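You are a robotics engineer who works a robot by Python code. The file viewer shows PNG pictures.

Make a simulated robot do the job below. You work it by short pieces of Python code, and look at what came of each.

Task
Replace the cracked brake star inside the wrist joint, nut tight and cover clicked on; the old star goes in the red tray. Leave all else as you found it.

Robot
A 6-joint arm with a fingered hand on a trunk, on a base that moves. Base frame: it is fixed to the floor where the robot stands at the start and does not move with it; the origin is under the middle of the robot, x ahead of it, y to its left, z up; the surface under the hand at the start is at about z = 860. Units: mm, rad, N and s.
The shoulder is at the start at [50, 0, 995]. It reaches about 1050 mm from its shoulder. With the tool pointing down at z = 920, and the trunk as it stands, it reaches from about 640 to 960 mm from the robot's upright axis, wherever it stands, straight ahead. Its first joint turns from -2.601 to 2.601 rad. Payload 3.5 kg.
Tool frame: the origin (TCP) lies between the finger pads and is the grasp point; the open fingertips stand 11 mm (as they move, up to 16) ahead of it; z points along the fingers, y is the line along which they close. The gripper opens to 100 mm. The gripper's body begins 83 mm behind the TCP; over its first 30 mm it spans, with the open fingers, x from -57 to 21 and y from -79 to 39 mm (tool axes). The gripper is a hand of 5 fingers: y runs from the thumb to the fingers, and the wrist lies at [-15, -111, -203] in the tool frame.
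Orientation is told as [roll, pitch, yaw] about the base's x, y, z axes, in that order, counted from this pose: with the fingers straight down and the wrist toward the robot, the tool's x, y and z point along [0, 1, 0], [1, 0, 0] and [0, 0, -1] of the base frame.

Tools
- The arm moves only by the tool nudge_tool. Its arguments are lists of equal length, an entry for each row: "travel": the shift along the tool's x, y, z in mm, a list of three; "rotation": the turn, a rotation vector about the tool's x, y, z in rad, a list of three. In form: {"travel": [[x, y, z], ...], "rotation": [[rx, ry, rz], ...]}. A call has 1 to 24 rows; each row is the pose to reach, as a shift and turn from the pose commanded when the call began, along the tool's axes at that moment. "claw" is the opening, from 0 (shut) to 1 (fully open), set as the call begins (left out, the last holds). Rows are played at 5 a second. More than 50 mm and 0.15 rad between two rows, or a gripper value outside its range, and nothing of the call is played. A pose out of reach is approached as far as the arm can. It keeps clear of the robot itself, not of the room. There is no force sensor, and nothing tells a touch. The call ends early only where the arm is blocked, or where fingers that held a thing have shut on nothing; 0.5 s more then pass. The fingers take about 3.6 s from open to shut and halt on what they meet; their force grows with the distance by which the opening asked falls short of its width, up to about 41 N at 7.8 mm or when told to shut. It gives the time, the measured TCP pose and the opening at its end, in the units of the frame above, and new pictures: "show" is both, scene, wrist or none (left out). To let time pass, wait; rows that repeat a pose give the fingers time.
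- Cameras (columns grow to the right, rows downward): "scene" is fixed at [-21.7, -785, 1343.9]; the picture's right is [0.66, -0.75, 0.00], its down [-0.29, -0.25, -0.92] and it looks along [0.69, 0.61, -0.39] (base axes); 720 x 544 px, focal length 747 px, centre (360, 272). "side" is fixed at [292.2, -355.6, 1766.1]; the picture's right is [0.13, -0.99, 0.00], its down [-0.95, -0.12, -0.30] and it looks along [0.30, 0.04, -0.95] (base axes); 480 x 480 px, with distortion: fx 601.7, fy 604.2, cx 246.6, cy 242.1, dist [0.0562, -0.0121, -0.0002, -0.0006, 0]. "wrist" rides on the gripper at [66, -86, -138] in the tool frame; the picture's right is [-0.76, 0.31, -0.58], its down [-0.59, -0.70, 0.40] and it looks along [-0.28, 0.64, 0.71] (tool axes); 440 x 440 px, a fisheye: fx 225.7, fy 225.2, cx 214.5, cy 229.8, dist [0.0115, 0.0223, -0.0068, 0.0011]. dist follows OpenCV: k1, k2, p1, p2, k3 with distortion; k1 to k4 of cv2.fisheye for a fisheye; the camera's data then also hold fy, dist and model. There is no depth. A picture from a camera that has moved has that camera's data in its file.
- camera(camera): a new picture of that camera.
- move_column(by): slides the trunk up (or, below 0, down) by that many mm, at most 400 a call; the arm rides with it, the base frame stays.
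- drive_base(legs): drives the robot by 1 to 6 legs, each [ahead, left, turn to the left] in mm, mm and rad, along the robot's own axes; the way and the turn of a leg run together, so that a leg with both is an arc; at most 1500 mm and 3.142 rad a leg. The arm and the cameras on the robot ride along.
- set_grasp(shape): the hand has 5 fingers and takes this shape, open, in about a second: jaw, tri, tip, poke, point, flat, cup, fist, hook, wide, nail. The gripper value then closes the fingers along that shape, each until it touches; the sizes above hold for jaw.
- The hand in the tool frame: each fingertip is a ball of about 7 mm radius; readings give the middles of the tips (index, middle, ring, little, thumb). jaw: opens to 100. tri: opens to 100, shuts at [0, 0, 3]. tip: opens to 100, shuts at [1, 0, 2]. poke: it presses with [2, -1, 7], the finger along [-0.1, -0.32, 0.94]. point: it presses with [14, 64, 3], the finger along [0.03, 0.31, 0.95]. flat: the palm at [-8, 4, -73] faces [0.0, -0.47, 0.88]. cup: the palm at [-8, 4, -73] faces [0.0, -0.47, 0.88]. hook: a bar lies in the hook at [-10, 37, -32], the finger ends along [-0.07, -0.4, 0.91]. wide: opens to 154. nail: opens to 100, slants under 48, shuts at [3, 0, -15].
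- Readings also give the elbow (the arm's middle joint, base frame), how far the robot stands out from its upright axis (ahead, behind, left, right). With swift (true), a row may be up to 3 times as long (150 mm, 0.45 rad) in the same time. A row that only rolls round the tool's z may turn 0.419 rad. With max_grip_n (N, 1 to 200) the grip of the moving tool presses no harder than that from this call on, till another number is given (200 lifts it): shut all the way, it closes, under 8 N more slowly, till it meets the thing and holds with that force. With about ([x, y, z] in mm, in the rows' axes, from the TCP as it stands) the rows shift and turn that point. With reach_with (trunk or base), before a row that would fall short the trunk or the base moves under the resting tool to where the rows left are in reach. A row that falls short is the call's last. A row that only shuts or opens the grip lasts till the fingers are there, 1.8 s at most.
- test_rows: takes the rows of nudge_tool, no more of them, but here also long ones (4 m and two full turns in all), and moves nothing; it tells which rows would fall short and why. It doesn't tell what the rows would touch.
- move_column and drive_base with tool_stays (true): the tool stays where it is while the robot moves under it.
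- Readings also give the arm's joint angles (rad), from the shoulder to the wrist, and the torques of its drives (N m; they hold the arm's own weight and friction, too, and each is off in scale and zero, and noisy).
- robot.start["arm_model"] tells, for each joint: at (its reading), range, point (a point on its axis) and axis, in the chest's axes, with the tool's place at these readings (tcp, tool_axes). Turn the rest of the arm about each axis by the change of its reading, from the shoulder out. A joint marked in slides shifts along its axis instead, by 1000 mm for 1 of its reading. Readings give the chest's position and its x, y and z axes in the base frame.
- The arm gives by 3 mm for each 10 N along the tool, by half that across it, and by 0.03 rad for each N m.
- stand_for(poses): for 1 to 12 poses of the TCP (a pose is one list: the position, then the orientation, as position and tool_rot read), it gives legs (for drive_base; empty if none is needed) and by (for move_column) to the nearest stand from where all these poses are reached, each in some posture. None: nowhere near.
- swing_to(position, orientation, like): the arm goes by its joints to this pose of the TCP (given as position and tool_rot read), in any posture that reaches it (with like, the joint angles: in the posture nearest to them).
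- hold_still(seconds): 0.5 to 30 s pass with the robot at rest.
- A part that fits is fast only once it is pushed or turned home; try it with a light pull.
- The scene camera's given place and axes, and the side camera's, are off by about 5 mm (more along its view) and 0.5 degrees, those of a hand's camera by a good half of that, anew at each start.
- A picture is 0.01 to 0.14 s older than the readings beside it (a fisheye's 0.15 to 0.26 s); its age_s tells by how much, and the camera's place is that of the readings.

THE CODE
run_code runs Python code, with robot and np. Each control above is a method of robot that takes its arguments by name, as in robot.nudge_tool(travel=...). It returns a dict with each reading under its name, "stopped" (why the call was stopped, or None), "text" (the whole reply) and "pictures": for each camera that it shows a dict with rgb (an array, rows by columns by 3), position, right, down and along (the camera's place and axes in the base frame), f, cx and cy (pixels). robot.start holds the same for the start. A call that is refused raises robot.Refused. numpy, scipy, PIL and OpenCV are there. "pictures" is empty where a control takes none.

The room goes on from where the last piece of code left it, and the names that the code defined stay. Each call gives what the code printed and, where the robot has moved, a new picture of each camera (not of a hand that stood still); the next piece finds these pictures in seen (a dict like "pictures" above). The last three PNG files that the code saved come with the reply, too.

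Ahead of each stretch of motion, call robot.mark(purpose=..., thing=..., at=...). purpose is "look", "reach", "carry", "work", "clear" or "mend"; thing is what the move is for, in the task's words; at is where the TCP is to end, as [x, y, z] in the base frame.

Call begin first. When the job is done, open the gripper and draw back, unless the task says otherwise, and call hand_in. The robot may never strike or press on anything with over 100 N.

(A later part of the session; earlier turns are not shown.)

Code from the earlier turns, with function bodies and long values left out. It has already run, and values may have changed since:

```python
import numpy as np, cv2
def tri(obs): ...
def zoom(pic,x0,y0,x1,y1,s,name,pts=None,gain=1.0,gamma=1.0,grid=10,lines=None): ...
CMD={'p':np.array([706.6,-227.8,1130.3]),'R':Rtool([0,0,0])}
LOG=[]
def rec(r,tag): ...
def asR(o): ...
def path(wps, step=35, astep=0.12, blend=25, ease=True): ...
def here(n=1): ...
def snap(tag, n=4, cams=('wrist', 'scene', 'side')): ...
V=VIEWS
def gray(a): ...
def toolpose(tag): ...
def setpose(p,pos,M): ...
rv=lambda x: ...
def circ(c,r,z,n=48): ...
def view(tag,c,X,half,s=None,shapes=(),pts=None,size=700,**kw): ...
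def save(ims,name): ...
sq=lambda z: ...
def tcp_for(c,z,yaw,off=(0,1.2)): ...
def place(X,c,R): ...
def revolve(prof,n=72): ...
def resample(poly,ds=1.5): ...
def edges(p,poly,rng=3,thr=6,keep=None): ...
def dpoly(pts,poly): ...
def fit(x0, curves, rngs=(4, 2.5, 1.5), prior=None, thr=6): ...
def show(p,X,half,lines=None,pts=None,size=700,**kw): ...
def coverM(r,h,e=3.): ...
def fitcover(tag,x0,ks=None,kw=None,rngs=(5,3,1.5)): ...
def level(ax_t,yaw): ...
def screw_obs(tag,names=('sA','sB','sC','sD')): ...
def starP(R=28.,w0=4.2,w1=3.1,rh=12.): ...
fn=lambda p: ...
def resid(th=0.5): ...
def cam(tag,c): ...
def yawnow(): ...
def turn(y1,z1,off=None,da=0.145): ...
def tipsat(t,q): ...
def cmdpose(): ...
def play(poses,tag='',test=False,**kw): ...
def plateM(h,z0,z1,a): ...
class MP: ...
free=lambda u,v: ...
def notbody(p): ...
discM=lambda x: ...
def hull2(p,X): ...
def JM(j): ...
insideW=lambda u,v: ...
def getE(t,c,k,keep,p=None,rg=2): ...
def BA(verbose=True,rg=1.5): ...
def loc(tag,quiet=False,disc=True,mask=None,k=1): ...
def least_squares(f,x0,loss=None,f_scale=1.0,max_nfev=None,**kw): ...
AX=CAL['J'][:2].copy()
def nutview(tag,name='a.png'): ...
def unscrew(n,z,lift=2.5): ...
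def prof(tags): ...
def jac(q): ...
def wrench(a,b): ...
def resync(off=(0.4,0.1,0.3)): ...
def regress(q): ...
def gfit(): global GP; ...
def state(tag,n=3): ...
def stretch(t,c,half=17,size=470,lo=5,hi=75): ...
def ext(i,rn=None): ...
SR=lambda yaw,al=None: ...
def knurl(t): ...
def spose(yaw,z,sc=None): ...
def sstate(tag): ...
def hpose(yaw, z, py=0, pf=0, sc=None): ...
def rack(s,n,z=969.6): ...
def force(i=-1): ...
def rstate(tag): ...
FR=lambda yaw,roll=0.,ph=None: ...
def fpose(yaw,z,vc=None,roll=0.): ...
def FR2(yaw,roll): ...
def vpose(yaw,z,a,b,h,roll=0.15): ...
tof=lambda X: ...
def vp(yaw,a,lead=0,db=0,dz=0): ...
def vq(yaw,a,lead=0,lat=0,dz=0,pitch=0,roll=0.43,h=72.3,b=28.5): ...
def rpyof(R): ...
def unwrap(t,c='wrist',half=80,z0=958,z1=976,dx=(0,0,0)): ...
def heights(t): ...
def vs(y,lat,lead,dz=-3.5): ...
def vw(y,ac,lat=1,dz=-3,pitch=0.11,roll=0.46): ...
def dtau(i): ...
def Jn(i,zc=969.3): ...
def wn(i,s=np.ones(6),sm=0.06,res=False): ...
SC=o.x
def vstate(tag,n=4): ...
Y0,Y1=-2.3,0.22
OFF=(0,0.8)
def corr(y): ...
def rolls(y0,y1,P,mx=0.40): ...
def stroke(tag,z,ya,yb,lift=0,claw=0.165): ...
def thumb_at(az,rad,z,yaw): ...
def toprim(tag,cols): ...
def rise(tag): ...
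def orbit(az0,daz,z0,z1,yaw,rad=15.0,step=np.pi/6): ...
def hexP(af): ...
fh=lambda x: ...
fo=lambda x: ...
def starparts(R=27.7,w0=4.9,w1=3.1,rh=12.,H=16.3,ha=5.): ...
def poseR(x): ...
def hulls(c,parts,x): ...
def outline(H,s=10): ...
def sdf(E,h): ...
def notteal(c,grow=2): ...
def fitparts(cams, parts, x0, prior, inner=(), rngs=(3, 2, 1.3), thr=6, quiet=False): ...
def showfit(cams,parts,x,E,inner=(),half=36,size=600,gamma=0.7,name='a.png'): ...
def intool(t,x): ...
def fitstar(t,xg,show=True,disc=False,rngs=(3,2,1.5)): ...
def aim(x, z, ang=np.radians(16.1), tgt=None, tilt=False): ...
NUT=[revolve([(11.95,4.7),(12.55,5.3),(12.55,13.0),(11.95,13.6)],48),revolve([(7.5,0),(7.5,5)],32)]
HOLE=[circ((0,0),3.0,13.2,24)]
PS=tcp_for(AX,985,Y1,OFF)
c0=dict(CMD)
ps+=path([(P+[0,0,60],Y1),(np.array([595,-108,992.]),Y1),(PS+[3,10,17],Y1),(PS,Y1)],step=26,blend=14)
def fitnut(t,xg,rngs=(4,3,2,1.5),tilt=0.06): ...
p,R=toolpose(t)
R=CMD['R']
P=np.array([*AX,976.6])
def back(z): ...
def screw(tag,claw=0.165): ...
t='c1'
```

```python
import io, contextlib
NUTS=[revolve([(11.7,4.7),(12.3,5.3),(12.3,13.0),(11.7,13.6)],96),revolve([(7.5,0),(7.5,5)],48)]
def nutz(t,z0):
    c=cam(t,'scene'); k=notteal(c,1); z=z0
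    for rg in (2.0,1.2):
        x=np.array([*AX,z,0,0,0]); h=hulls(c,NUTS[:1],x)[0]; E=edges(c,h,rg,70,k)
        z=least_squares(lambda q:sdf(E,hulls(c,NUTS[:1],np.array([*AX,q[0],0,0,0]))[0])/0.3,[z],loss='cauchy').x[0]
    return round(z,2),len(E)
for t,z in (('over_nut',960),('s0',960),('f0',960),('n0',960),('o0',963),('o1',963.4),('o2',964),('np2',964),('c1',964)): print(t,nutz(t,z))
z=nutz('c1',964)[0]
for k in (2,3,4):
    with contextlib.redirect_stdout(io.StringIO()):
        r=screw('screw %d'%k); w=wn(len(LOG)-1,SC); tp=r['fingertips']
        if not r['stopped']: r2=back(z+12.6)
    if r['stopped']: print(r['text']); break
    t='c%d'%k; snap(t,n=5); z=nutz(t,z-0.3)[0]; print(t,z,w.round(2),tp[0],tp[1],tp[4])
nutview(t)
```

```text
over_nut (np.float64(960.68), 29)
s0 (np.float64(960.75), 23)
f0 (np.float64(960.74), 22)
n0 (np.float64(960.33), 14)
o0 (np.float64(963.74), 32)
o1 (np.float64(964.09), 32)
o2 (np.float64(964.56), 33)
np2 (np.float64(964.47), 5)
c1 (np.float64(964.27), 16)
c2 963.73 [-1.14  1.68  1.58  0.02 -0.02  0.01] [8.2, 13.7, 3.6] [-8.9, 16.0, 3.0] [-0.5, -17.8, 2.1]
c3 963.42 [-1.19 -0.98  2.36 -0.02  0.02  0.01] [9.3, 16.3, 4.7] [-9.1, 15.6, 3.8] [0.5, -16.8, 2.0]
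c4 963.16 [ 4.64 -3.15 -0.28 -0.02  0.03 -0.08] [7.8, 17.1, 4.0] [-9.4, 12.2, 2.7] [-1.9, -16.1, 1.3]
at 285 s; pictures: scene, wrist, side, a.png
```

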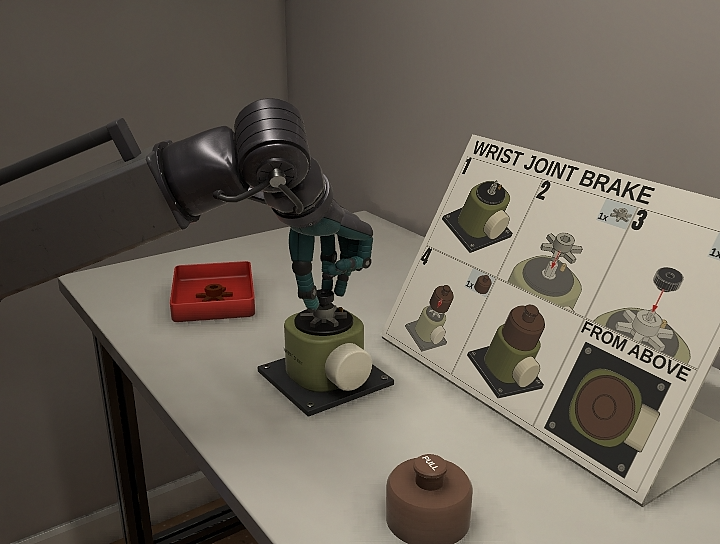

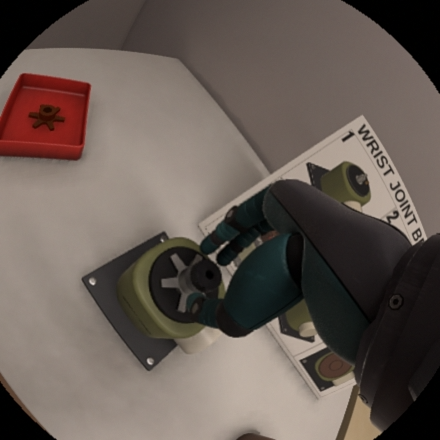

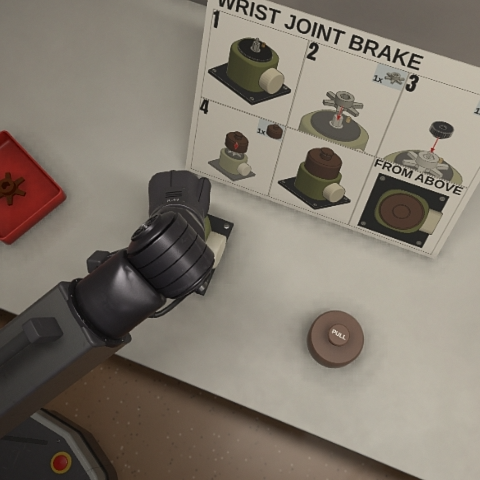

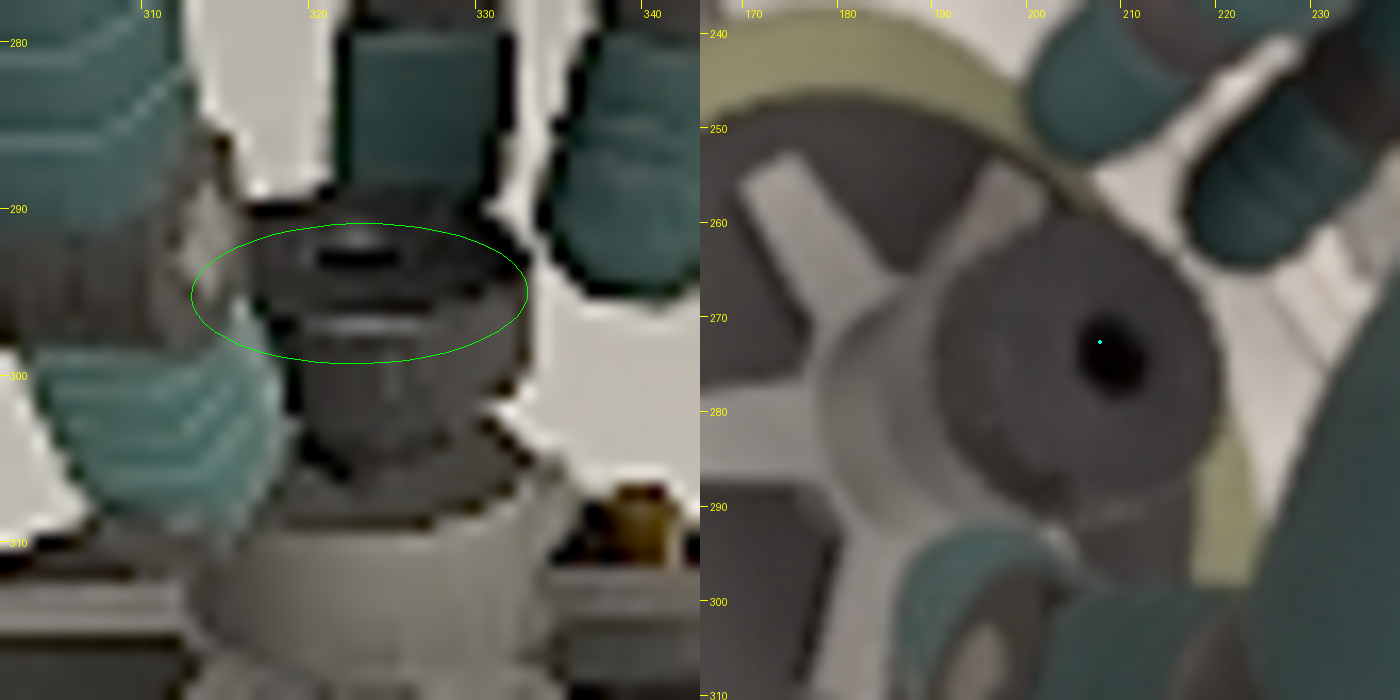

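```python
for k in (5,6,7,8,9):
    with contextlib.redirect_stdout(io.StringIO()):
        r=screw('screw %d'%k); w=wn(len(LOG)-1,SC); tp=r['fingertips']
        if not r['stopped']: r2=back(z+12.0)
    if r['stopped']: print(r['text']); break
    t='c%d'%k; snap(t,n=5); z,n=nutz(t,z-0.35); print(t,z,n,w.round(2),tp[0],tp[1],tp[4])
nutview(t); print(gray(V[t]['scene']['rgb'])[288:308,316:337].round().astype(int))
```

```text
c5 962.64 12 [-0.31  0.03 -1.28 -0.01 -0.   -0.04] [9.2, 15.7, 3.6] [-9.6, 15.5, 3.1] [-0.6, -17.6, 3.7]
c6 962.34 11 [-1.51 -1.21 -0.66 -0.02  0.02  0.01] [7.7, 15.0, 3.3] [-10.3, 14.0, 1.5] [-0.3, -16.1, 1.8]
c7 961.7 13 [-0.82  0.15 -1.24 -0.01  0.01 -0.01] [8.4, 16.0, 3.0] [-9.1, 14.0, 3.8] [1.7, -15.7, 2.1]
c8 961.48 11 [ 0.34 -0.78  1.41 -0.    0.   -0.07] [9.2, 14.7, 3.8] [-9.0, 15.3, 4.2] [-0.5, -16.6, 2.7]
c9 961.13 11 [-1.35  1.46 -1.26  0.01 -0.01 -0.08] [9.8, 13.3, 3.6] [-8.8, 14.7, 3.2] [-0.4, -17.9, 1.5]
[[103 162 144 143 145 168  57   4  19  19  18  17  16  15  13   9   0  86 193  73   2]
 [  3 177 148 146 150 175  61   6  20  18  19  17  15  14  12   9   0  77 153   0  11]
 [ 10 175 182 187 163 143  90   2  14  15  16  15  14  14  12   6   0 152 116   0  15]
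 [ 14  95   0   0   0   0   3  10  13  13  10   9   7   8   2   0   0 129  56   0  14]
 [ 20  18   5  11  12  18  19  19  18  14   6  13  13   5   6   0  67 155  62   1  17]
 [ 43  23  11  16  20  12   9   4   3   4  12   5   6   7   6   1   0  80  92   0  15]
 [ 45  16  18  15  13   0   0   0   0   0  16   7   7   7   6   5   0   8 138   0   3]
 [ 24  17  13  15  19   0   0   0   0   0  21   6   5   6   5   5   0   1 167  95   0]
 [ 29   9  14  14  15  17  16  16  16   9   9  10  13  11   6   1  15  19 156 170  85]
 [ 48   1   8  12  12  10  14  10   6   5   6   8   7   4  11  21  29  22 155 163 173]
 [ 67  74  26  37  21   8   9   1  43  41   0   0  29  26  30  34  29  17 164 153 151]
 [ 62  84   9  22  25  55   8  78  70  17  26  30  33  32  32  31  34  15 163 155 150]
 [ 48  69  38   0   7  13  13  13  17  24  29  31  29  30  31  30  34  13 158 156 150]
 [ 72  53  79   0   8  14  17  20  22  25  27  29  29  30  30  30  28   7 162 154 149]
 [ 59  47  73  41   5  24  16  19  22  25  27  29  29  30  30  28  13  63 175 151 150]
 [ 50  48  65  59   2  13  16  18  22  22  26  29  30  30  32  27  90 206 161 151 150]
 [ 44  69  56  61   1  15  18  19  22  39  28  38  34  39  24   9   0 111 189 168 158]
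 [ 74  57  57  66   0  13  22  21   9  35  13  12   3  13  18  17  11   0  68  80 152]
 [ 65  51  56  75   0   0   0   0   0   2   3   7  18  24  19  17  10  39  38  32 128]
 [ 53  54  68  32  13   7   3  11   8  19  15  28  24  19  16   7   1  92  48  69  66]]
at 316 s; pictures: scene, wrist, side, a.png
```

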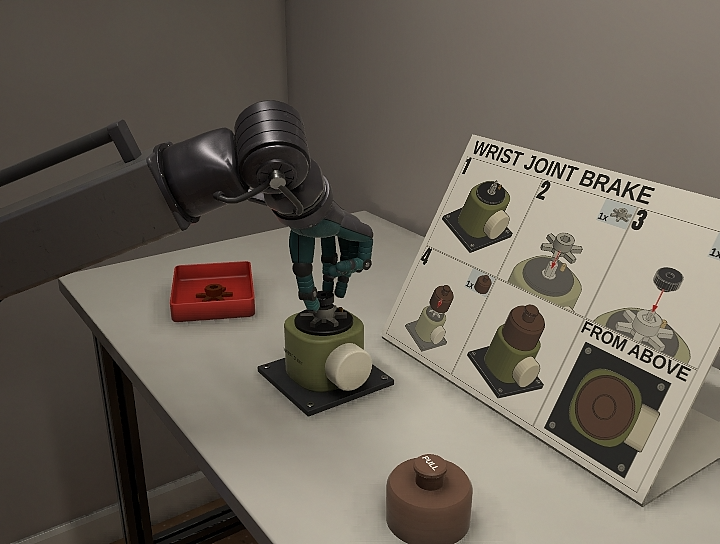

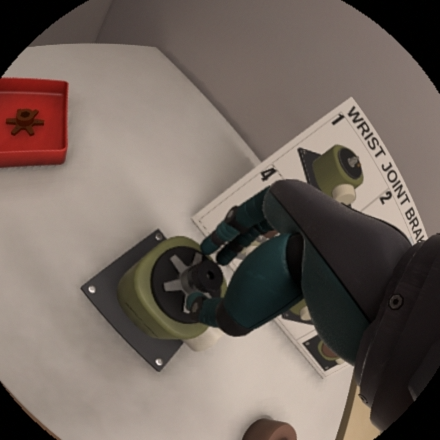

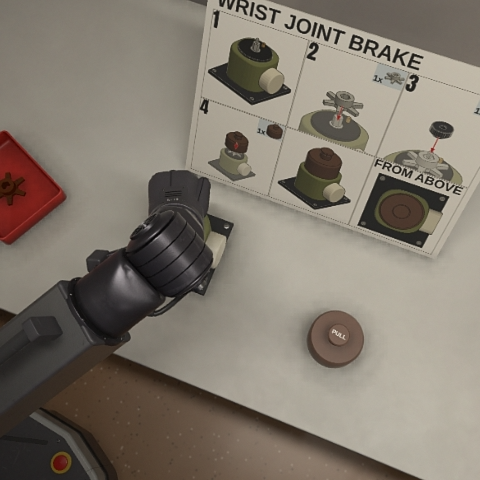

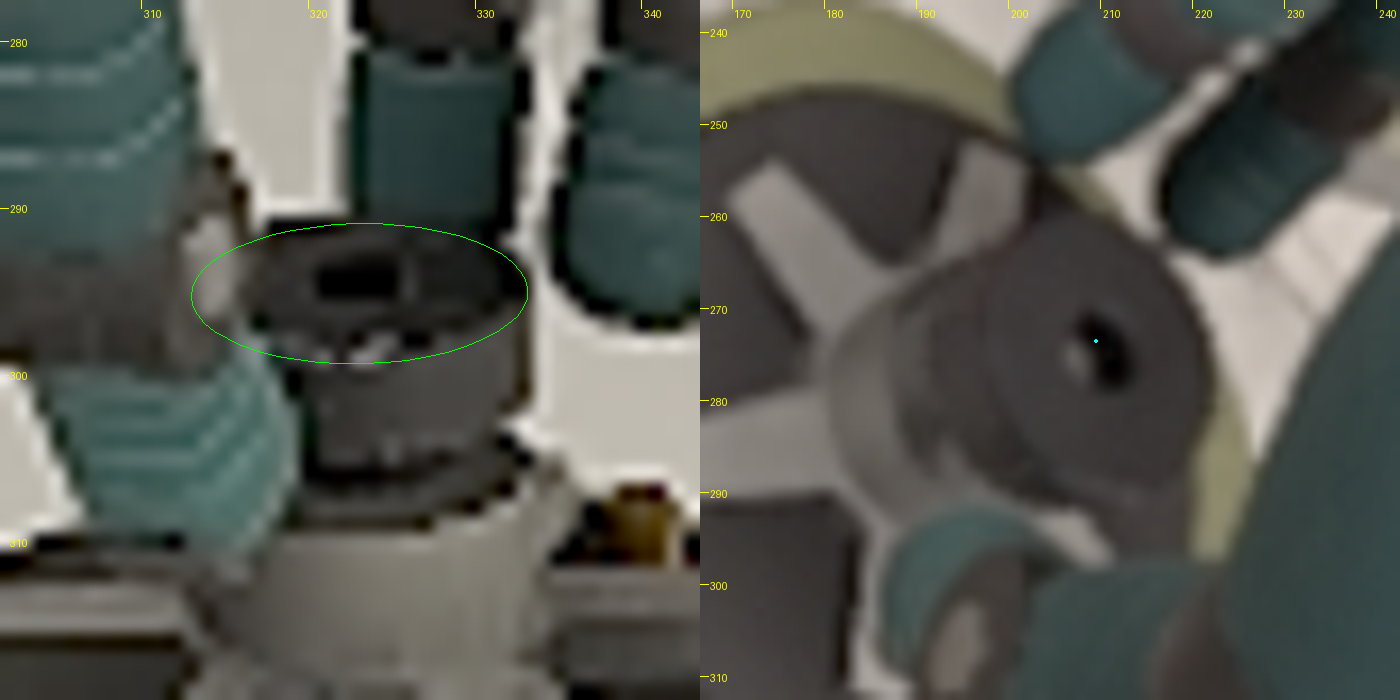

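```python
r=screw('screw 10')
t='c10'; snap(t,n=6); nutview(t); print(gray(V[t]['scene']['rgb'])[288:310,316:337].round().astype(int)); print(gray(V['n1']['scene']['rgb'])[288:310,316:337].round().astype(int))
```

```text
133 screw 10 t 318.2 stopped None 
  cmd [ 566.148 -219.491  973.48 ] [ 0.   0.  -2.3] 
  pos [566.9, -218.8, 973.1] [0.001, 0.001, -2.299] d [ 0.752  0.691 -0.38 ] w 18.9 
  tips [[8.5, 14.1, 2.8], [-7.9, 15.0, 1.8], [-23.0, -19.2, -53.8], [-31.6, -17.3, -61.3], [-1.3, -15.5, 2.2]] 
  q [0.565, 1.927, 0.0, 0.251, -0.695, -1.953, 1.48] tq [-1.73, 20.37, -0.15, 13.13, -1.08, 0.74, 0.14] chest [-1.9, 238.3, 921.4]
[ 1.05 -2.49  2.3  -0.02  0.03 -0.06]
[[32 31 30 29 28 29 30 29 27 27 30 20 18 24 63 61 60 60 57 56 53]
 [28 28 27 25 25 27 27 27 28 27 28 24 19 18 34 36 38 40 42 46 44]
 [27 26 24 25 24 24 24 23 23 23 26 19 34 30 26 30 32 36 36 39 37]
 [22 19 19 20 20 20 20 23 27 34 41 26 20 40 70 68 66 67 69 64 61]
 [26 43 35 45 45 57 48 47 66 29  5 22 21 24 39 38 40 40 42 43 45]
 [54 54 52 49 48 49 47 49 80  0 12 16 24 35 32 34 36 38 40 43 49]
 [45 44 43 43 42 44 48 71 66  0 10 15 24 35 33 34 37 40 36 44 40]
 [50 48 47 52 57 56 47 44 67  0  2 29 16 29 32 34 35 43 43 39 34]
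 [44 45 44 44 44 43 49 57 78  0 16 25 18 20 28 31 36 33 35 34 31]
 [41 42 41 44 48 50 55 56 35  0 13 24 27 21 24 29 31 31 32 29 37]
 [49 50 49 48 46 44 50 58  0  0 26 19 25 29 30 25 23 24 27 31 38]
 [42 43 46 46 50 56 50 72 54 40 34 16 32 55 39 33 54 61 68 66 49]
 [44 50 50 53 42 17 53  0  0  0 29 22 25 33 47 46 42 37 35 35 36]
 [23 28 25 25 25 46 47 14  7  4 30 23 24 24 30 32 33 33 34 35 36]
 [33 28 31 41 55 37 42  0  8  6 30 26 29 27 33 34 35 36 36 37 36]
 [48 47 52 40 34 32 42  2  9  5 29 26 28 28 32 36 35 37 35 36 34]
 [30 29 29 32 32 33 37  2  8  6 20 26 27 32 31 35 32 34 35 35 31]
 [33 33 36 33 32 31 27 20 10  9 15 22 29 30 32 35 41 37 38 46 28]
 [31 31 30 33 30 36 12  0  4  3  0 15 25 33 31 32 72 63 47 52 26]
 [40 44 44 30 28 34  0  2  4  5 10  0 22 30 47 30 26 24 27 30 23]
 [16 26 23 16 24 37 17 23 23 24 20 18  1  9 29 29 32 31 32 33 30]
 [33 33 35 33 29 22  5 10  5  8  5  0 57 61 17 24 26 27 27 42 19]]
[[29 29 29 29 29 29 28 28 19 24 35 21 27 64 65 61 59 59 57 51 50]
 [26 27 27 26 27 26 27 25 13 27 33 24 23 38 39 42 45 46 48 53 46]
 [24 25 25 23 24 24 24 26 19 27 31 38 38 29 32 38 39 40 39 40 54]
 [20 20 22 19 20 20 22 25  0  0 18 26 44 77 73 74 70 73 73 67 66]
 [33 34 45 37 43 42 54 33  0  0 33 27 28 45 46 43 44 44 46 48 46]
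 [56 53 54 52 52 59 56  0  2  0 37 24 35 36 37 41 44 41 44 44 54]
 [43 45 45 46 48 68 56  0  0  0 17 24 32 47 44 42 45 43 47 50 35]
 [45 46 53 56 57 52 64  0  0  0 16 21 32 42 44 46 47 46 44 42 34]
 [48 48 47 45 48 71 30  0  4  0 35 18 24 36 38 39 41 39 39 35 22]
 [43 44 43 51 58 67 19  0  3  0 42 44 18 25 32 35 35 33 35 31 36]
 [57 55 53 50 53 52  0  0  1  1 31 54 43 22 22 25 25 26 29 41 34]
 [44 45 48 49 64 33  0  0  0  6 26 38 50 45 58 40 51 47 54 61 38]
 [56 46 61 31 42 28  7 13 11 14 30 27 39 60 58 64 60 55 48 43 32]
 [29 24 23 47 55  8  7 11  9 13 31 27 28 34 35 36 35 35 36 38 24]
 [29 30 65 66 33 12  8 10  7 15 33 32 32 34 35 36 36 38 39 40 23]
 [47 63 44 30 29 15  8 10  8 14 32 32 33 34 39 40 37 37 37 37 22]
 [30 28 30 27 33  5  9 10  8 21 34 29 32 34 36 37 36 37 38 36 21]
 [29 32 34 36 27  8 15 12 13 14 28 30 34 34 40 36 36 39 41 40 19]
 [32 31 31 31 25  0  0  1  0  0 19 28 36 37 41 42 42 38 34 32 22]
 [36 38 39 35  4  1  1  1  0  3 11 19 29 30 31 48 38 36 32 38  9]
 [15  0  2 25 12 15 24 16 32 16 14 20 22 37 28 29 28 32 32 33 30]
 [27 32 30 10 11 12 13 13 12 13 12 15 17 28 32 32 30 31 34 36 28]]
at 318 s; pictures: scene, wrist, side, a.png
```

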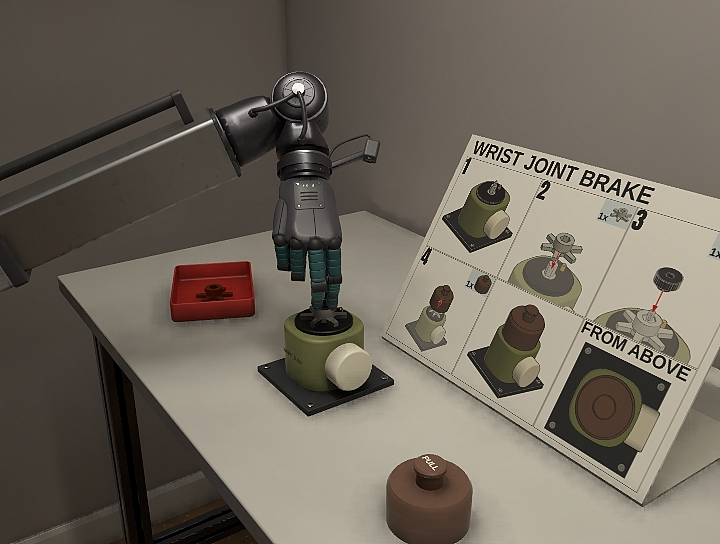

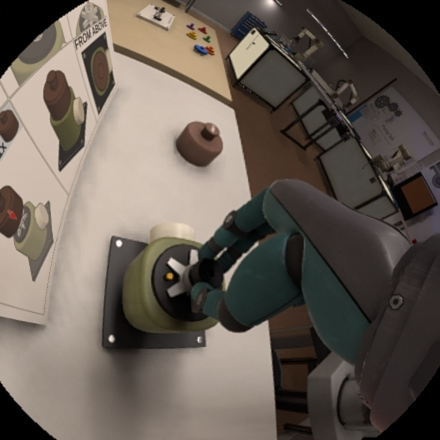

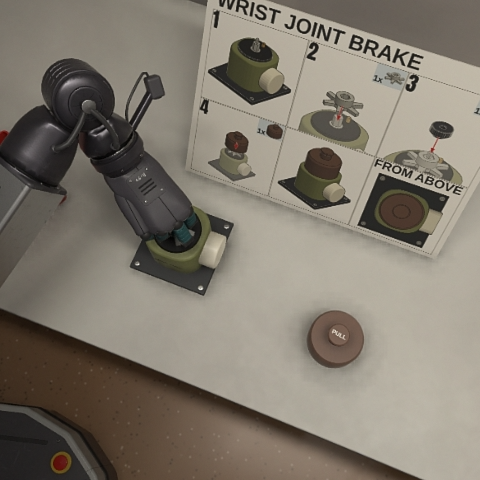

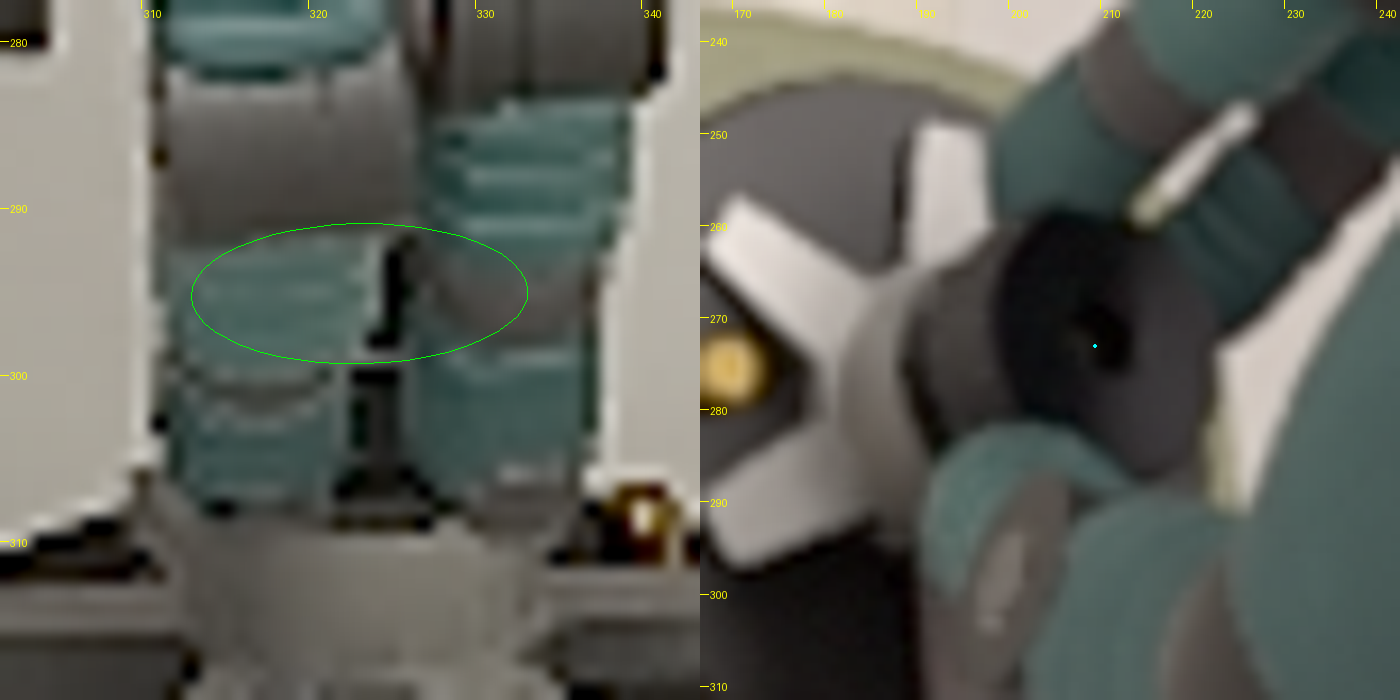

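```python
robot.mark(purpose='reach',thing='nut',at=vq(-0.8,10)[0].tolist())
ys=np.interp(np.arange(1,13),[0,1,11,12],[Y0,Y0+0.05,-0.87,-0.8])
ps=here(1)+[(np.array([*AX,np.interp(k,[0,11],[975,1004])]),asR(y)) for k,y in enumerate(ys)]
r=play(ps,'off nut',claw=0.5)
t='c11'; snap(t,n=10); nutview(t); print(nutz(t,960.8)); rise(t)
print(gray(V[t]['scene']['rgb'])[288:308,310:337].round().astype(int))
```

```text
134 off nut t 322.3 stopped None 
  cmd [ 566.148 -219.491 1004.   ] [ 0.   0.  -0.8] 
  pos [564.7, -218.3, 1003.9] [-0.004, -0.002, -0.801] d [-1.448  1.191 -0.1  ] w 51.0 
  tips [[8.9, 32.5, 3.8], [-8.5, 32.8, 3.3], [-23.2, -17.2, -40.9], [-32.8, -15.6, -48.7], [0.3, -32.4, 3.0]] 
  q [0.738, 2.03, 0.0, 0.164, -0.045, -1.384, 0.061] tq [-2.25, 16.76, -0.64, 12.43, 0.25, 0.94, -0.01] chest [-2.2, 238.1, 921.4]
(np.float64(960.8), 29)
c11 rise 0.09 mm n 15 sd 0.15
[[145 145 145 145 145 144 144 145 144 145 144 143 144 143 143 143 143 143 143 143 143 144 144 144 144 144 144]
 [145 145 144 144 144 144 145 146 147 147 146 147 150 150 150 150 147 145 145 143 143 143 144 144 144 144 144]
 [146 146 146 146 146 147 149 155 162 171 181 187 161 163 163 160 184 173 166 155 150 147 144 144 144 144 144]
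 [146 146 146 147 150 163 186 134 117  62   0   0   0   0   0   0   0  66  49 173 157 170 151 146 144 145 144]
 [146 146 146 152 176 144   0   0   0   3  11  15  16  17  18  16  12   7   1   1   0  55 192 161 149 145 145]
 [146 146 153 184  63   0   8  16  17  17  19  22  13   8  16  19  20  20  18  18  13   0   8 135 158 146 145]
 [147 149 174  43   0  12  19  19  18  18  20   5   3   0   0   0  13  21  19  19  20  17   1  27 177 147 145]
 [146 152 158   0  10  19  19  19  18  18  27   0   0   0   0   0  14  20  19  19  19  19  12   4 157 151 147]
 [147 153 165   0  13  20  18  18  18  18  20  17  19  19  18  23  20  19  19  19  19  18  20   5 162 153 146]
 [147 154 165   1   6  14  20  20  19  18  18  19  19  18  17  18  18  17  18  17  18  23  27   4 163 154 148]
 [148 154 165   0  21  16   7   6  16  15  17  15  13  13  12  13  13  20  23  22  29  26  27   0 167 154 149]
 [148 153 164   1  16  19  20  17  19  10  28  36  36  56  44  45  45  37  24  35  33  32  32   0 168 154 148]
 [148 154 166   1  19  14  19  18  19  23  27  24  42  24  26  28  28  31  32  30  32  26  30   0 170 155 150]
 [148 155 162   0   5  13  13  18  19  21  28  25  24  27  29  29  30  31  31  30  32  26  24   0 161 155 150]
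 [149 150 177  48   3  13  14  18  19  21  22  25  26  27  28  29  30  32  31  30  32  22   6 101 172 151 150]
 [149 147 159 212   5  12  12  18  19  21  22  24  26  28  29  29  30  31  31  29  29  18  69 204 161 150 150]
 [153 156 172 141   9  30  15  16  20  21  22  25  26  28  28  29  32  37  33  30  50  38   3 111 187 167 156]
 [177 161 154   2  21  26  28  22  25  20  34  36  32  39  34  42  30  20  16  30  24  28  19   2  76  87 150]
 [ 22  36  51  10  24  25  25  31   1   0   0   0   0   1   2   3   4   0   9  23  27  28  26  43  58  41 125]
 [ 34  61  63  50  19  22  23  29  32  24   5   0   0   5   5  11  18  22  28  27  24  19  12  85  59  66  70]]
at 322 s; pictures: scene, wrist, side, a.png
```

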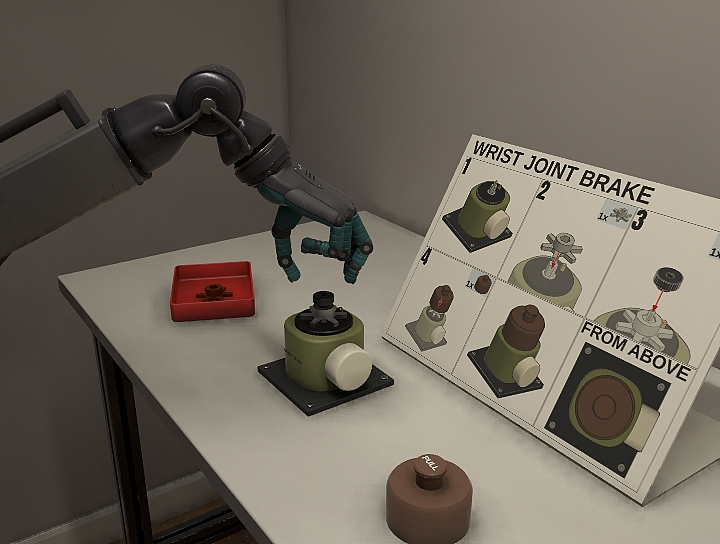

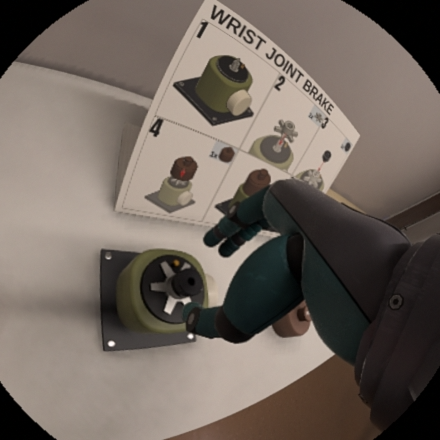

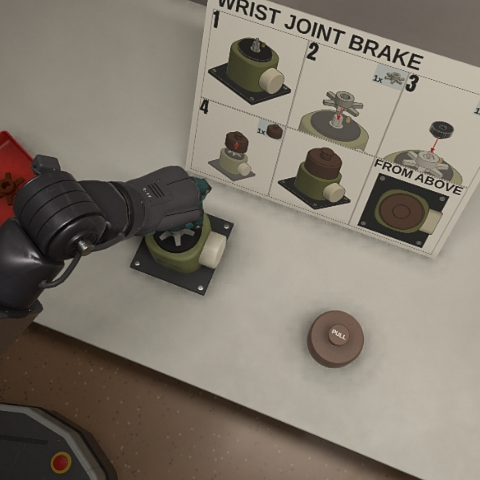

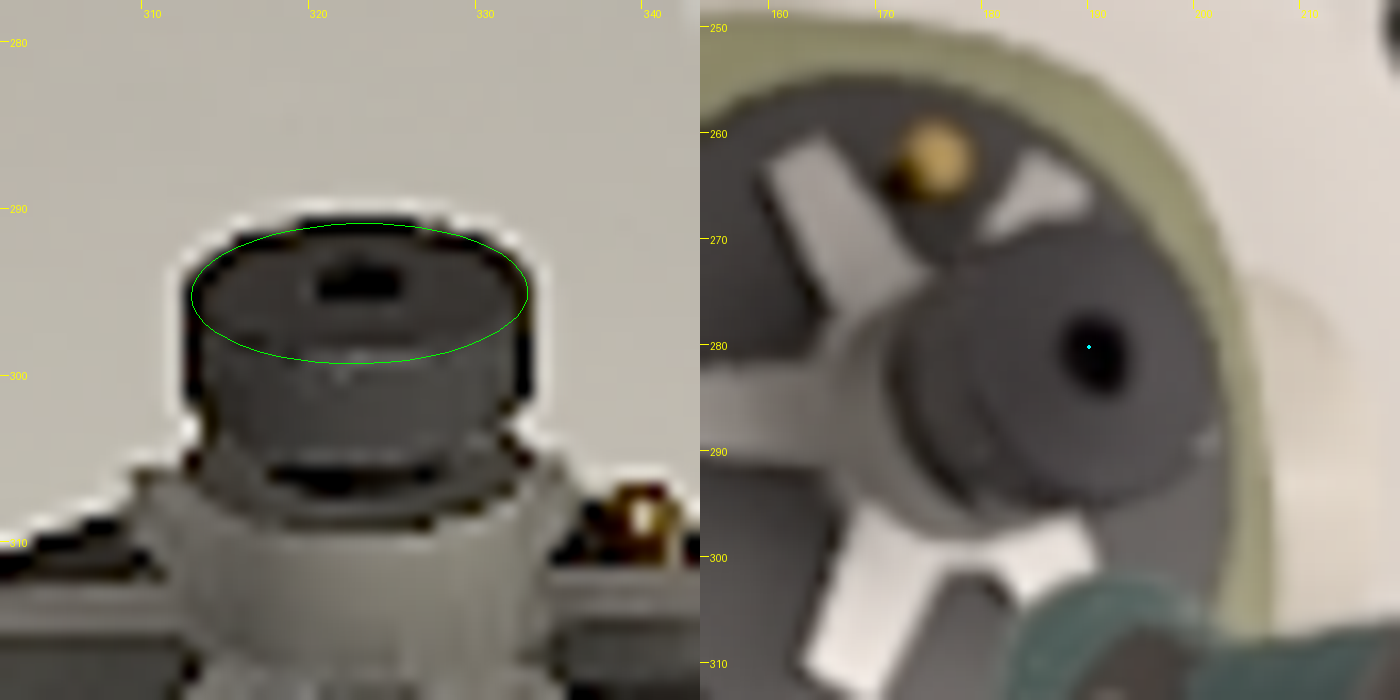

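```python
P=np.array([*AX,973.2]); robot.mark(purpose='work',thing='nut',at=P.tolist())
play([(P+[0,0,dz],asR(y)) for dz,y in((25,-0.72),(15,-0.6),(6,-0.48),(1.5,-0.42),(0,-0.4))],'at nut',claw=0.37)
r=play(here(1)+rolls(-0.4,-1.8,P,mx=0.25),'snug',claw=0.16); print(wn(len(LOG)-1,SC).round(2))
if r['stopped']: resync()
else:
    ys=np.interp(np.arange(1,10),[0,1,8,9],[-1.8,-1.76,-0.86,-0.8])
    robot.mark(purpose='reach',thing='nut',at=vq(-0.8,10)[0].tolist())
    play(here(1)+[(np.array([*AX,np.interp(k,[0,8],[975,1006])]),asR(y)) for k,y in enumerate(ys)],'off nut',claw=0.42)
t='c12'; snap(t,n=10); nutview(t); print(nutz(t,960.8)); rise(t)
print(gray(V[t]['scene']['rgb'])[288:308,310:337].round().astype(int))
```

```text
135 at nut t 323.6 stopped None 
  cmd [ 566.148 -219.491  973.2  ] [ 0.   0.  -0.4] 
  pos [564.4, -219.3, 972.8] [0.0, 0.001, -0.398] d [-1.748  0.191 -0.4  ] w 37.1 
  tips [[9.3, 24.6, 4.4], [-9.1, 24.3, 4.1], [-23.2, -17.2, -40.9], [-32.8, -15.6, -48.7], [0.3, -25.4, 3.0]] 
  q [0.813, 1.977, 0.0, 0.164, 0.246, -1.381, -0.382] tq [-2.52, 17.05, -0.55, 11.38, 0.55, 0.72, 0.03] chest [-2.2, 238.1, 921.4]
136 snug t 326.5 stopped None 
  cmd [ 566.148 -219.491  973.2  ] [ 0.   0.  -1.8] 
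  pos [564.5, -218.7, 972.6] [0.0, 0.002, -1.801] d [-1.648  0.791 -0.6  ] w 18.5 
  tips [[9.1, 14.9, 3.8], [-8.9, 14.8, 3.1], [-23.0, -19.9, -54.9], [-32.3, -17.3, -63.0], [-3.5, -17.4, 2.7]] 
  q [0.585, 1.955, 0.0, 0.201, -0.606, -1.679, 1.066] tq [-2.28, 18.02, -0.59, 12.19, -0.45, 0.84, 0.14] chest [-2.2, 238.2, 921.4]
[ 1.53 -1.48 -0.56  0.01 -0.01 -0.11]
137 off nut t 330.2 stopped None 
  cmd [ 566.148 -219.491 1006.   ] [ 0.   0.  -0.8] 
  pos [565.6, -221.3, 1005.4] [0.005, 0.002, -0.799] d [-0.548 -1.809 -0.6  ] w 42.2 
  tips [[8.9, 28.6, 4.4], [-9.0, 27.5, 4.7], [-23.7, -16.9, -41.5], [-32.6, -16.5, -49.6], [-1.3, -28.8, 3.4]] 
  q [0.742, 2.032, 0.0, 0.166, -0.035, -1.389, 0.058] tq [-2.55, 16.84, -0.46, 12.15, 0.21, 0.9, 0.06] chest [-2.2, 238.1, 921.4]
(np.float64(960.73), 29)
c12 rise 0.01 mm n 15 sd 0.12
[[144 145 145 144 145 145 144 144 145 145 144 144 144 142 143 143 143 143 143 143 144 143 144 144 144 144 144]
 [145 145 144 144 144 144 145 145 147 147 145 147 147 146 146 146 146 145 145 143 143 144 144 144 144 144 145]
 [146 146 147 147 145 146 148 151 159 169 180 184 185 185 185 184 182 174 166 154 147 145 145 144 144 144 144]
 [146 146 146 147 150 159 174 161 141  69   0   0   0   0   0   0   0  65  49 171 184 169 153 147 144 145 145]
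 [146 146 146 152 173 134  70   0   0   2  11  15  14  15  16  16  13   7   1   0   0  54 157 160 149 145 146]
 [146 145 153 182  84   0   2  12  16  17  17  18  22  34  16  19  21  19  18  17  13   0  65 124 158 146 145]
 [147 149 174  42   0  12  18  19  19  16  29  18  13  26   0   0  11  21  19  19  20  15   0  46 175 149 146]
 [147 152 159   0  11  20  19  19  18  16  42   0   0   0   0   0  15  21  19  19  19  19  10   4 157 151 147]
 [147 153 164   0  15  18  18  18  18  18  18  16  19  13  12  24  20  19  19  19  19  16  21   3 168 153 148]
 [148 154 163   4   9  16  18  19  18  18  18  18  19  20  20  19  18  19  17  17  16  25  30   2 168 153 148]
 [148 153 163   9  26  18  13  16  19  18  14  13  11  12  13  13  14  19  23  25  33  33  31   4 165 154 149]
 [148 155 164   2  20  25  24  21  14  25  43  52  53  56  42  41  37  33  31  25  32  25  33   0 168 154 149]
 [149 155 166   0  20  23  22  20  18  19  16  17  17  22  23  39  26  29  32  24  33  25  28   0 169 156 150]
 [149 154 161   0  16  23  22  22  18  19  17  22  22  26  26  27  27  30  31  20  34  25  25   0 162 155 150]
 [150 153 177  46   3  22  22  22  17  19  14  21  23  26  26  27  28  28  31  20  33  24   9  64 178 151 150]
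 [149 150 160 215   4  19  22  22  19  22  20  25  22  24  24  27  28  28  31  18  31  21  45 177 165 151 150]
 [153 155 172 142   9  24  19  16  10  21  20  23  18  53  24  26  27  29  32  25  52  20   6 114 188 166 157]
 [178 161 155   2  21  28  28  20  15  20  26  32  24  26  29  36  46  29  24  23  25  29  20   2  77  87 150]
 [ 22  36  50  11  24  23  23  28   0   0   0   2  16  18   4   3   3   0   0  23  28  29  26  43  58  41 125]
 [ 34  61  63  50  19  20  22  25  25  22   9   4   3   4   5  10  17  19  30  28  24  19  12  86  61  66  70]]
at 330 s; pictures: scene, wrist, side, a.png
```

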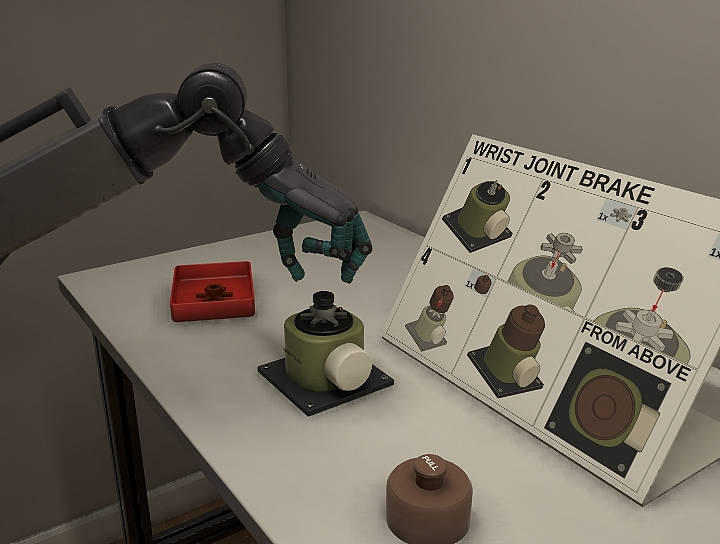

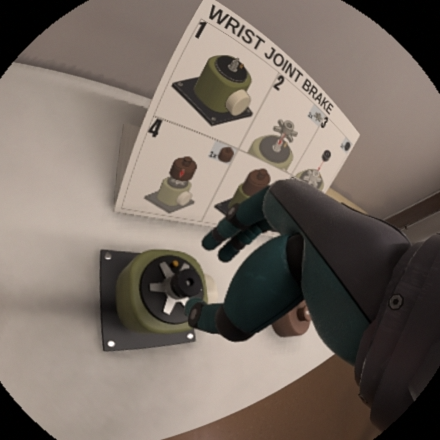

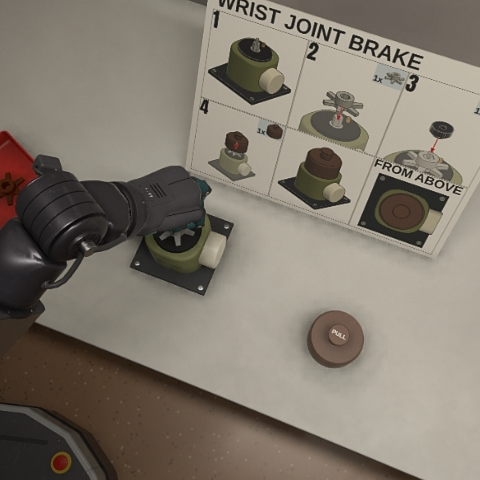

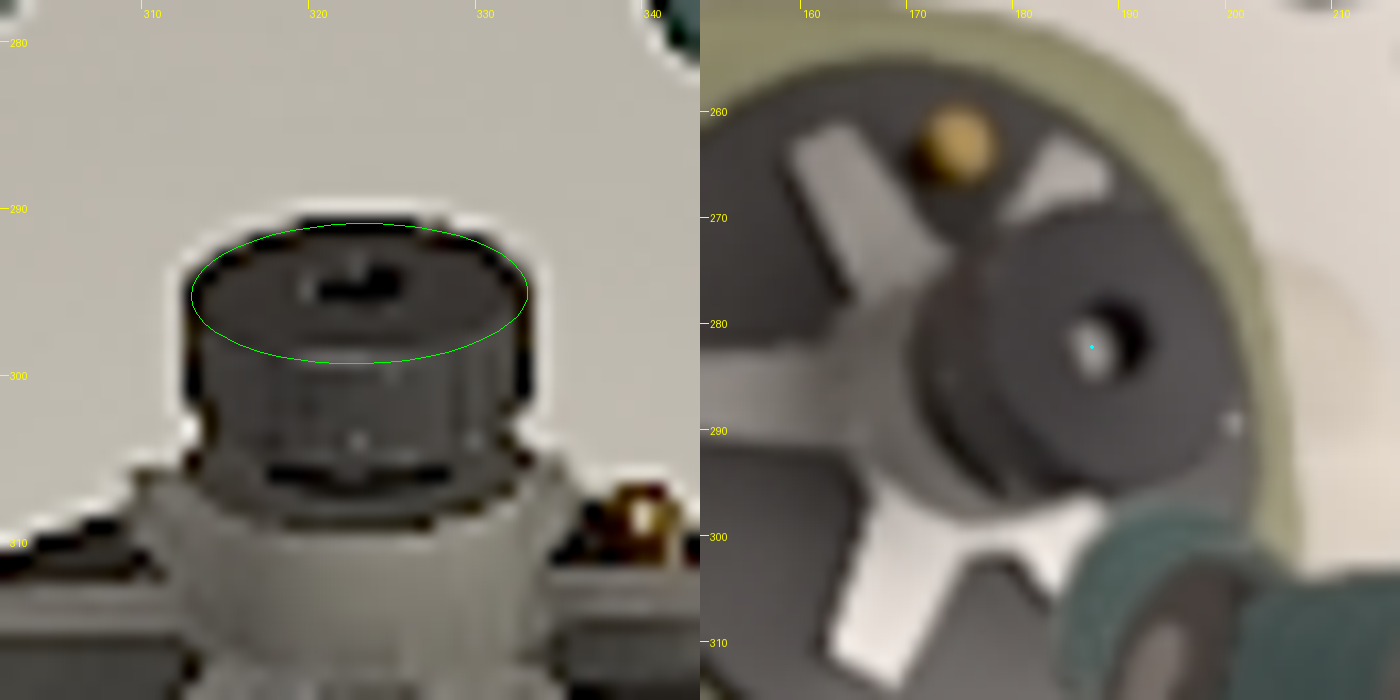

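```python
sc,sd=cam('ns0','scene'),cam('ns0','side')
X,e=tri([(sc,351.5,370),(sd,219.5,253)]); print('boss face',X,e,np.linalg.norm(X[:2]-AX),np.arctan2(*(X[:2]-AX)[::-1]))
robot.mark(purpose='reach',thing='nut',at=vq(-0.75,0)[0].tolist())
r=robot.set_grasp(shape='flat'); rec(r,'flat')
r=robot.drive_base(legs=[[-50,0,0]]); rec(r,'base back'); resync()
YV=-0.75
w=[vq(YV,60,b=40,h=72,roll=0.36,dz=38,pitch=0.12),vq(YV,57,b=35,h=71.5,roll=0.39,dz=2.0,pitch=0.02)]
ps=path(w,step=22,astep=0.11,blend=10); print(len(ps),play(ps,test=True))
save([zoom(V['ns0']['scene'],320,335,380,395,9,None),zoom(V['ns0']['side'],190,222,240,275,10,None)],'b.png')
```

```text
boss face [ 547.942 -282.361  903.832] [0.9, 0.9] 65.45220589811433 -1.8526668871834044
138 flat t 331.1 stopped None 
  cmd [ 566.148 -219.491 1006.   ] [ 0.   0.  -0.8] 
  pos [565.5, -221.0, 1005.6] [0.005, 0.002, -0.803] d [-0.648 -1.509 -0.4  ] w 0.0 
  tips [[11.7, 91.7, -26.0], [-10.3, 98.4, -19.0], [-32.6, 87.6, -19.9], [-54.4, 64.8, -30.7], [46.5, 54.1, -44.7]] 
  q [0.742, 2.032, 0.0, 0.166, -0.037, -1.389, 0.061] tq [-2.6, 17.92, -0.64, 11.98, 0.18, 1.0, -0.04] chest [-2.2, 238.1, 921.4]
139 base back t 332.6 stopped None 
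  cmd [ 566.148 -219.491 1006.   ] [ 0.   0.  -0.8] 
  pos [514.4, -219.6, 1004.3] [0.0, 0.0, -0.804] d [-51.748  -0.109  -1.7  ] w 0.0 
  tips [[11.8, 92.6, -27.9], [-9.9, 101.5, -22.5], [-31.8, 93.9, -27.7], [-54.2, 72.1, -38.2], [39.5, 55.2, -45.4]] 
  q [0.74, 2.032, 0.0, 0.166, -0.042, -1.386, 0.061] tq [-2.47, 16.92, -0.9, 12.48, 0.16, 0.91, 0.04] chest [-51.1, 238.0, 921.4]
resync [ 515.75 -220.05 1005.3 ] [-0.001 -0.001 -0.803]
8 every row is in reach
fingertips at the last pose, as now bent (base frame): [[561.0, -242.0, 959.0], [554.0, -265.0, 949.0], [534.0, -273.0, 942.0], [502.0, -270.0, 934.0], [549.0, -194.0, 968.0]]
at 333 s; pictures: scene, wrist, side, b.png
```

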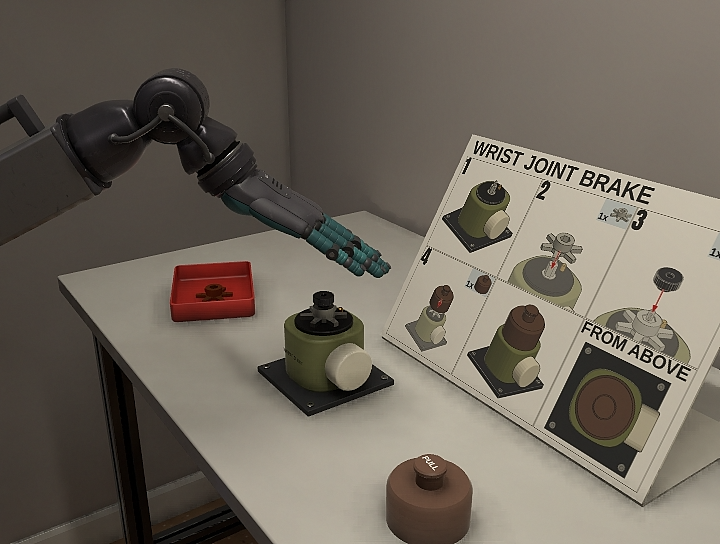

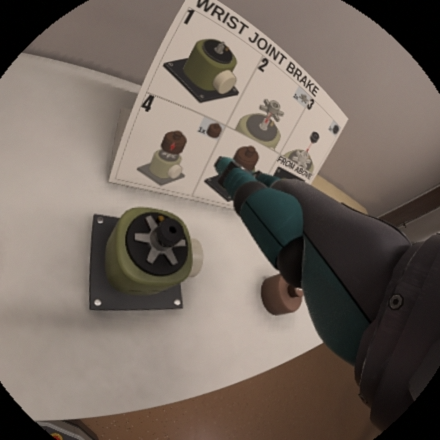

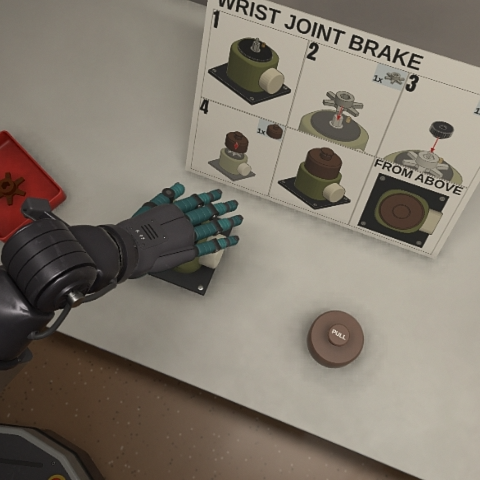

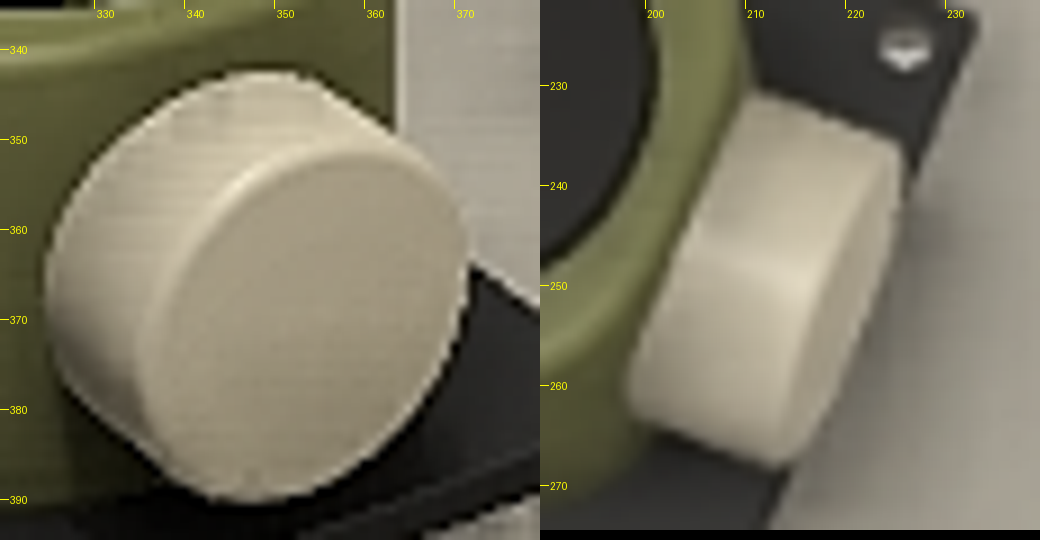

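```python
YV=-0.4
w=[vq(YV,60,b=39,h=72,roll=0.36,dz=36,pitch=0.12),vq(YV,57,b=34,h=71.5,roll=0.39,dz=2.0,pitch=0.02)]
ps=path(w,step=20,astep=0.10,blend=10)
r=play(ps+[ps[-1]],'V mouth')
vstate('w0')
```

```text
140 V mouth t 335.1 stopped None 
  cmd [ 510.542 -200.61   893.698] [ 0.432 -0.431 -0.598] 
  pos [509.7, -201.4, 893.3] [0.431, -0.427, -0.6] d [-0.842 -0.79  -0.398] w 0.0 
  tips [[11.8, 92.6, -27.9], [-9.9, 101.5, -22.5], [-31.8, 93.9, -27.7], [-55.1, 72.4, -38.9], [40.0, 56.2, -44.8]] 
  q [0.941, 1.738, 0.0, 0.051, 0.852, -0.911, -0.52] tq [-2.93, 16.28, -0.67, 4.1, 0.85, 0.78, 0.03] chest [-51.1, 237.9, 921.4]
nut (a,b,h) [57.3 34.6 69.2] F (fwd,left,up) [-0.   1.4  1.2] M [-0.18  0.43 -0.52] tips [[68.5, 11.8, 68.2], [78.9, -9.9, 67.7], [28.5, 40.0, 66.0]]
w0
[[145 145 144 145 145 146 146 147 148 146 146 146 146 146 146 145 144 144 143 144 144 144]
 [147 146 146 146 147 151 158 169 180 181 182 182 182 181 179 172 166 154 147 145 144 145]
 [147 147 151 160 174 160 139  70   1   3   2   3   3   3   1  66  51 168 184 168 154 147]
 [164   1  14  18  12  24  32  68  92 100 116 120 118 109  74  50  31   7  14  15  19   0]
 [142 149  41  29   0   1   0   1   0   0  47  44   0   2   5   2   4   0   0  47  69 123]]
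thumb contact z 971.3 index z 971.3 r 26.1 hand roll,pitch,yaw [ 0.39   0.024 -0.402]
at 335 s; pictures: scene, wrist, side, a.png
```

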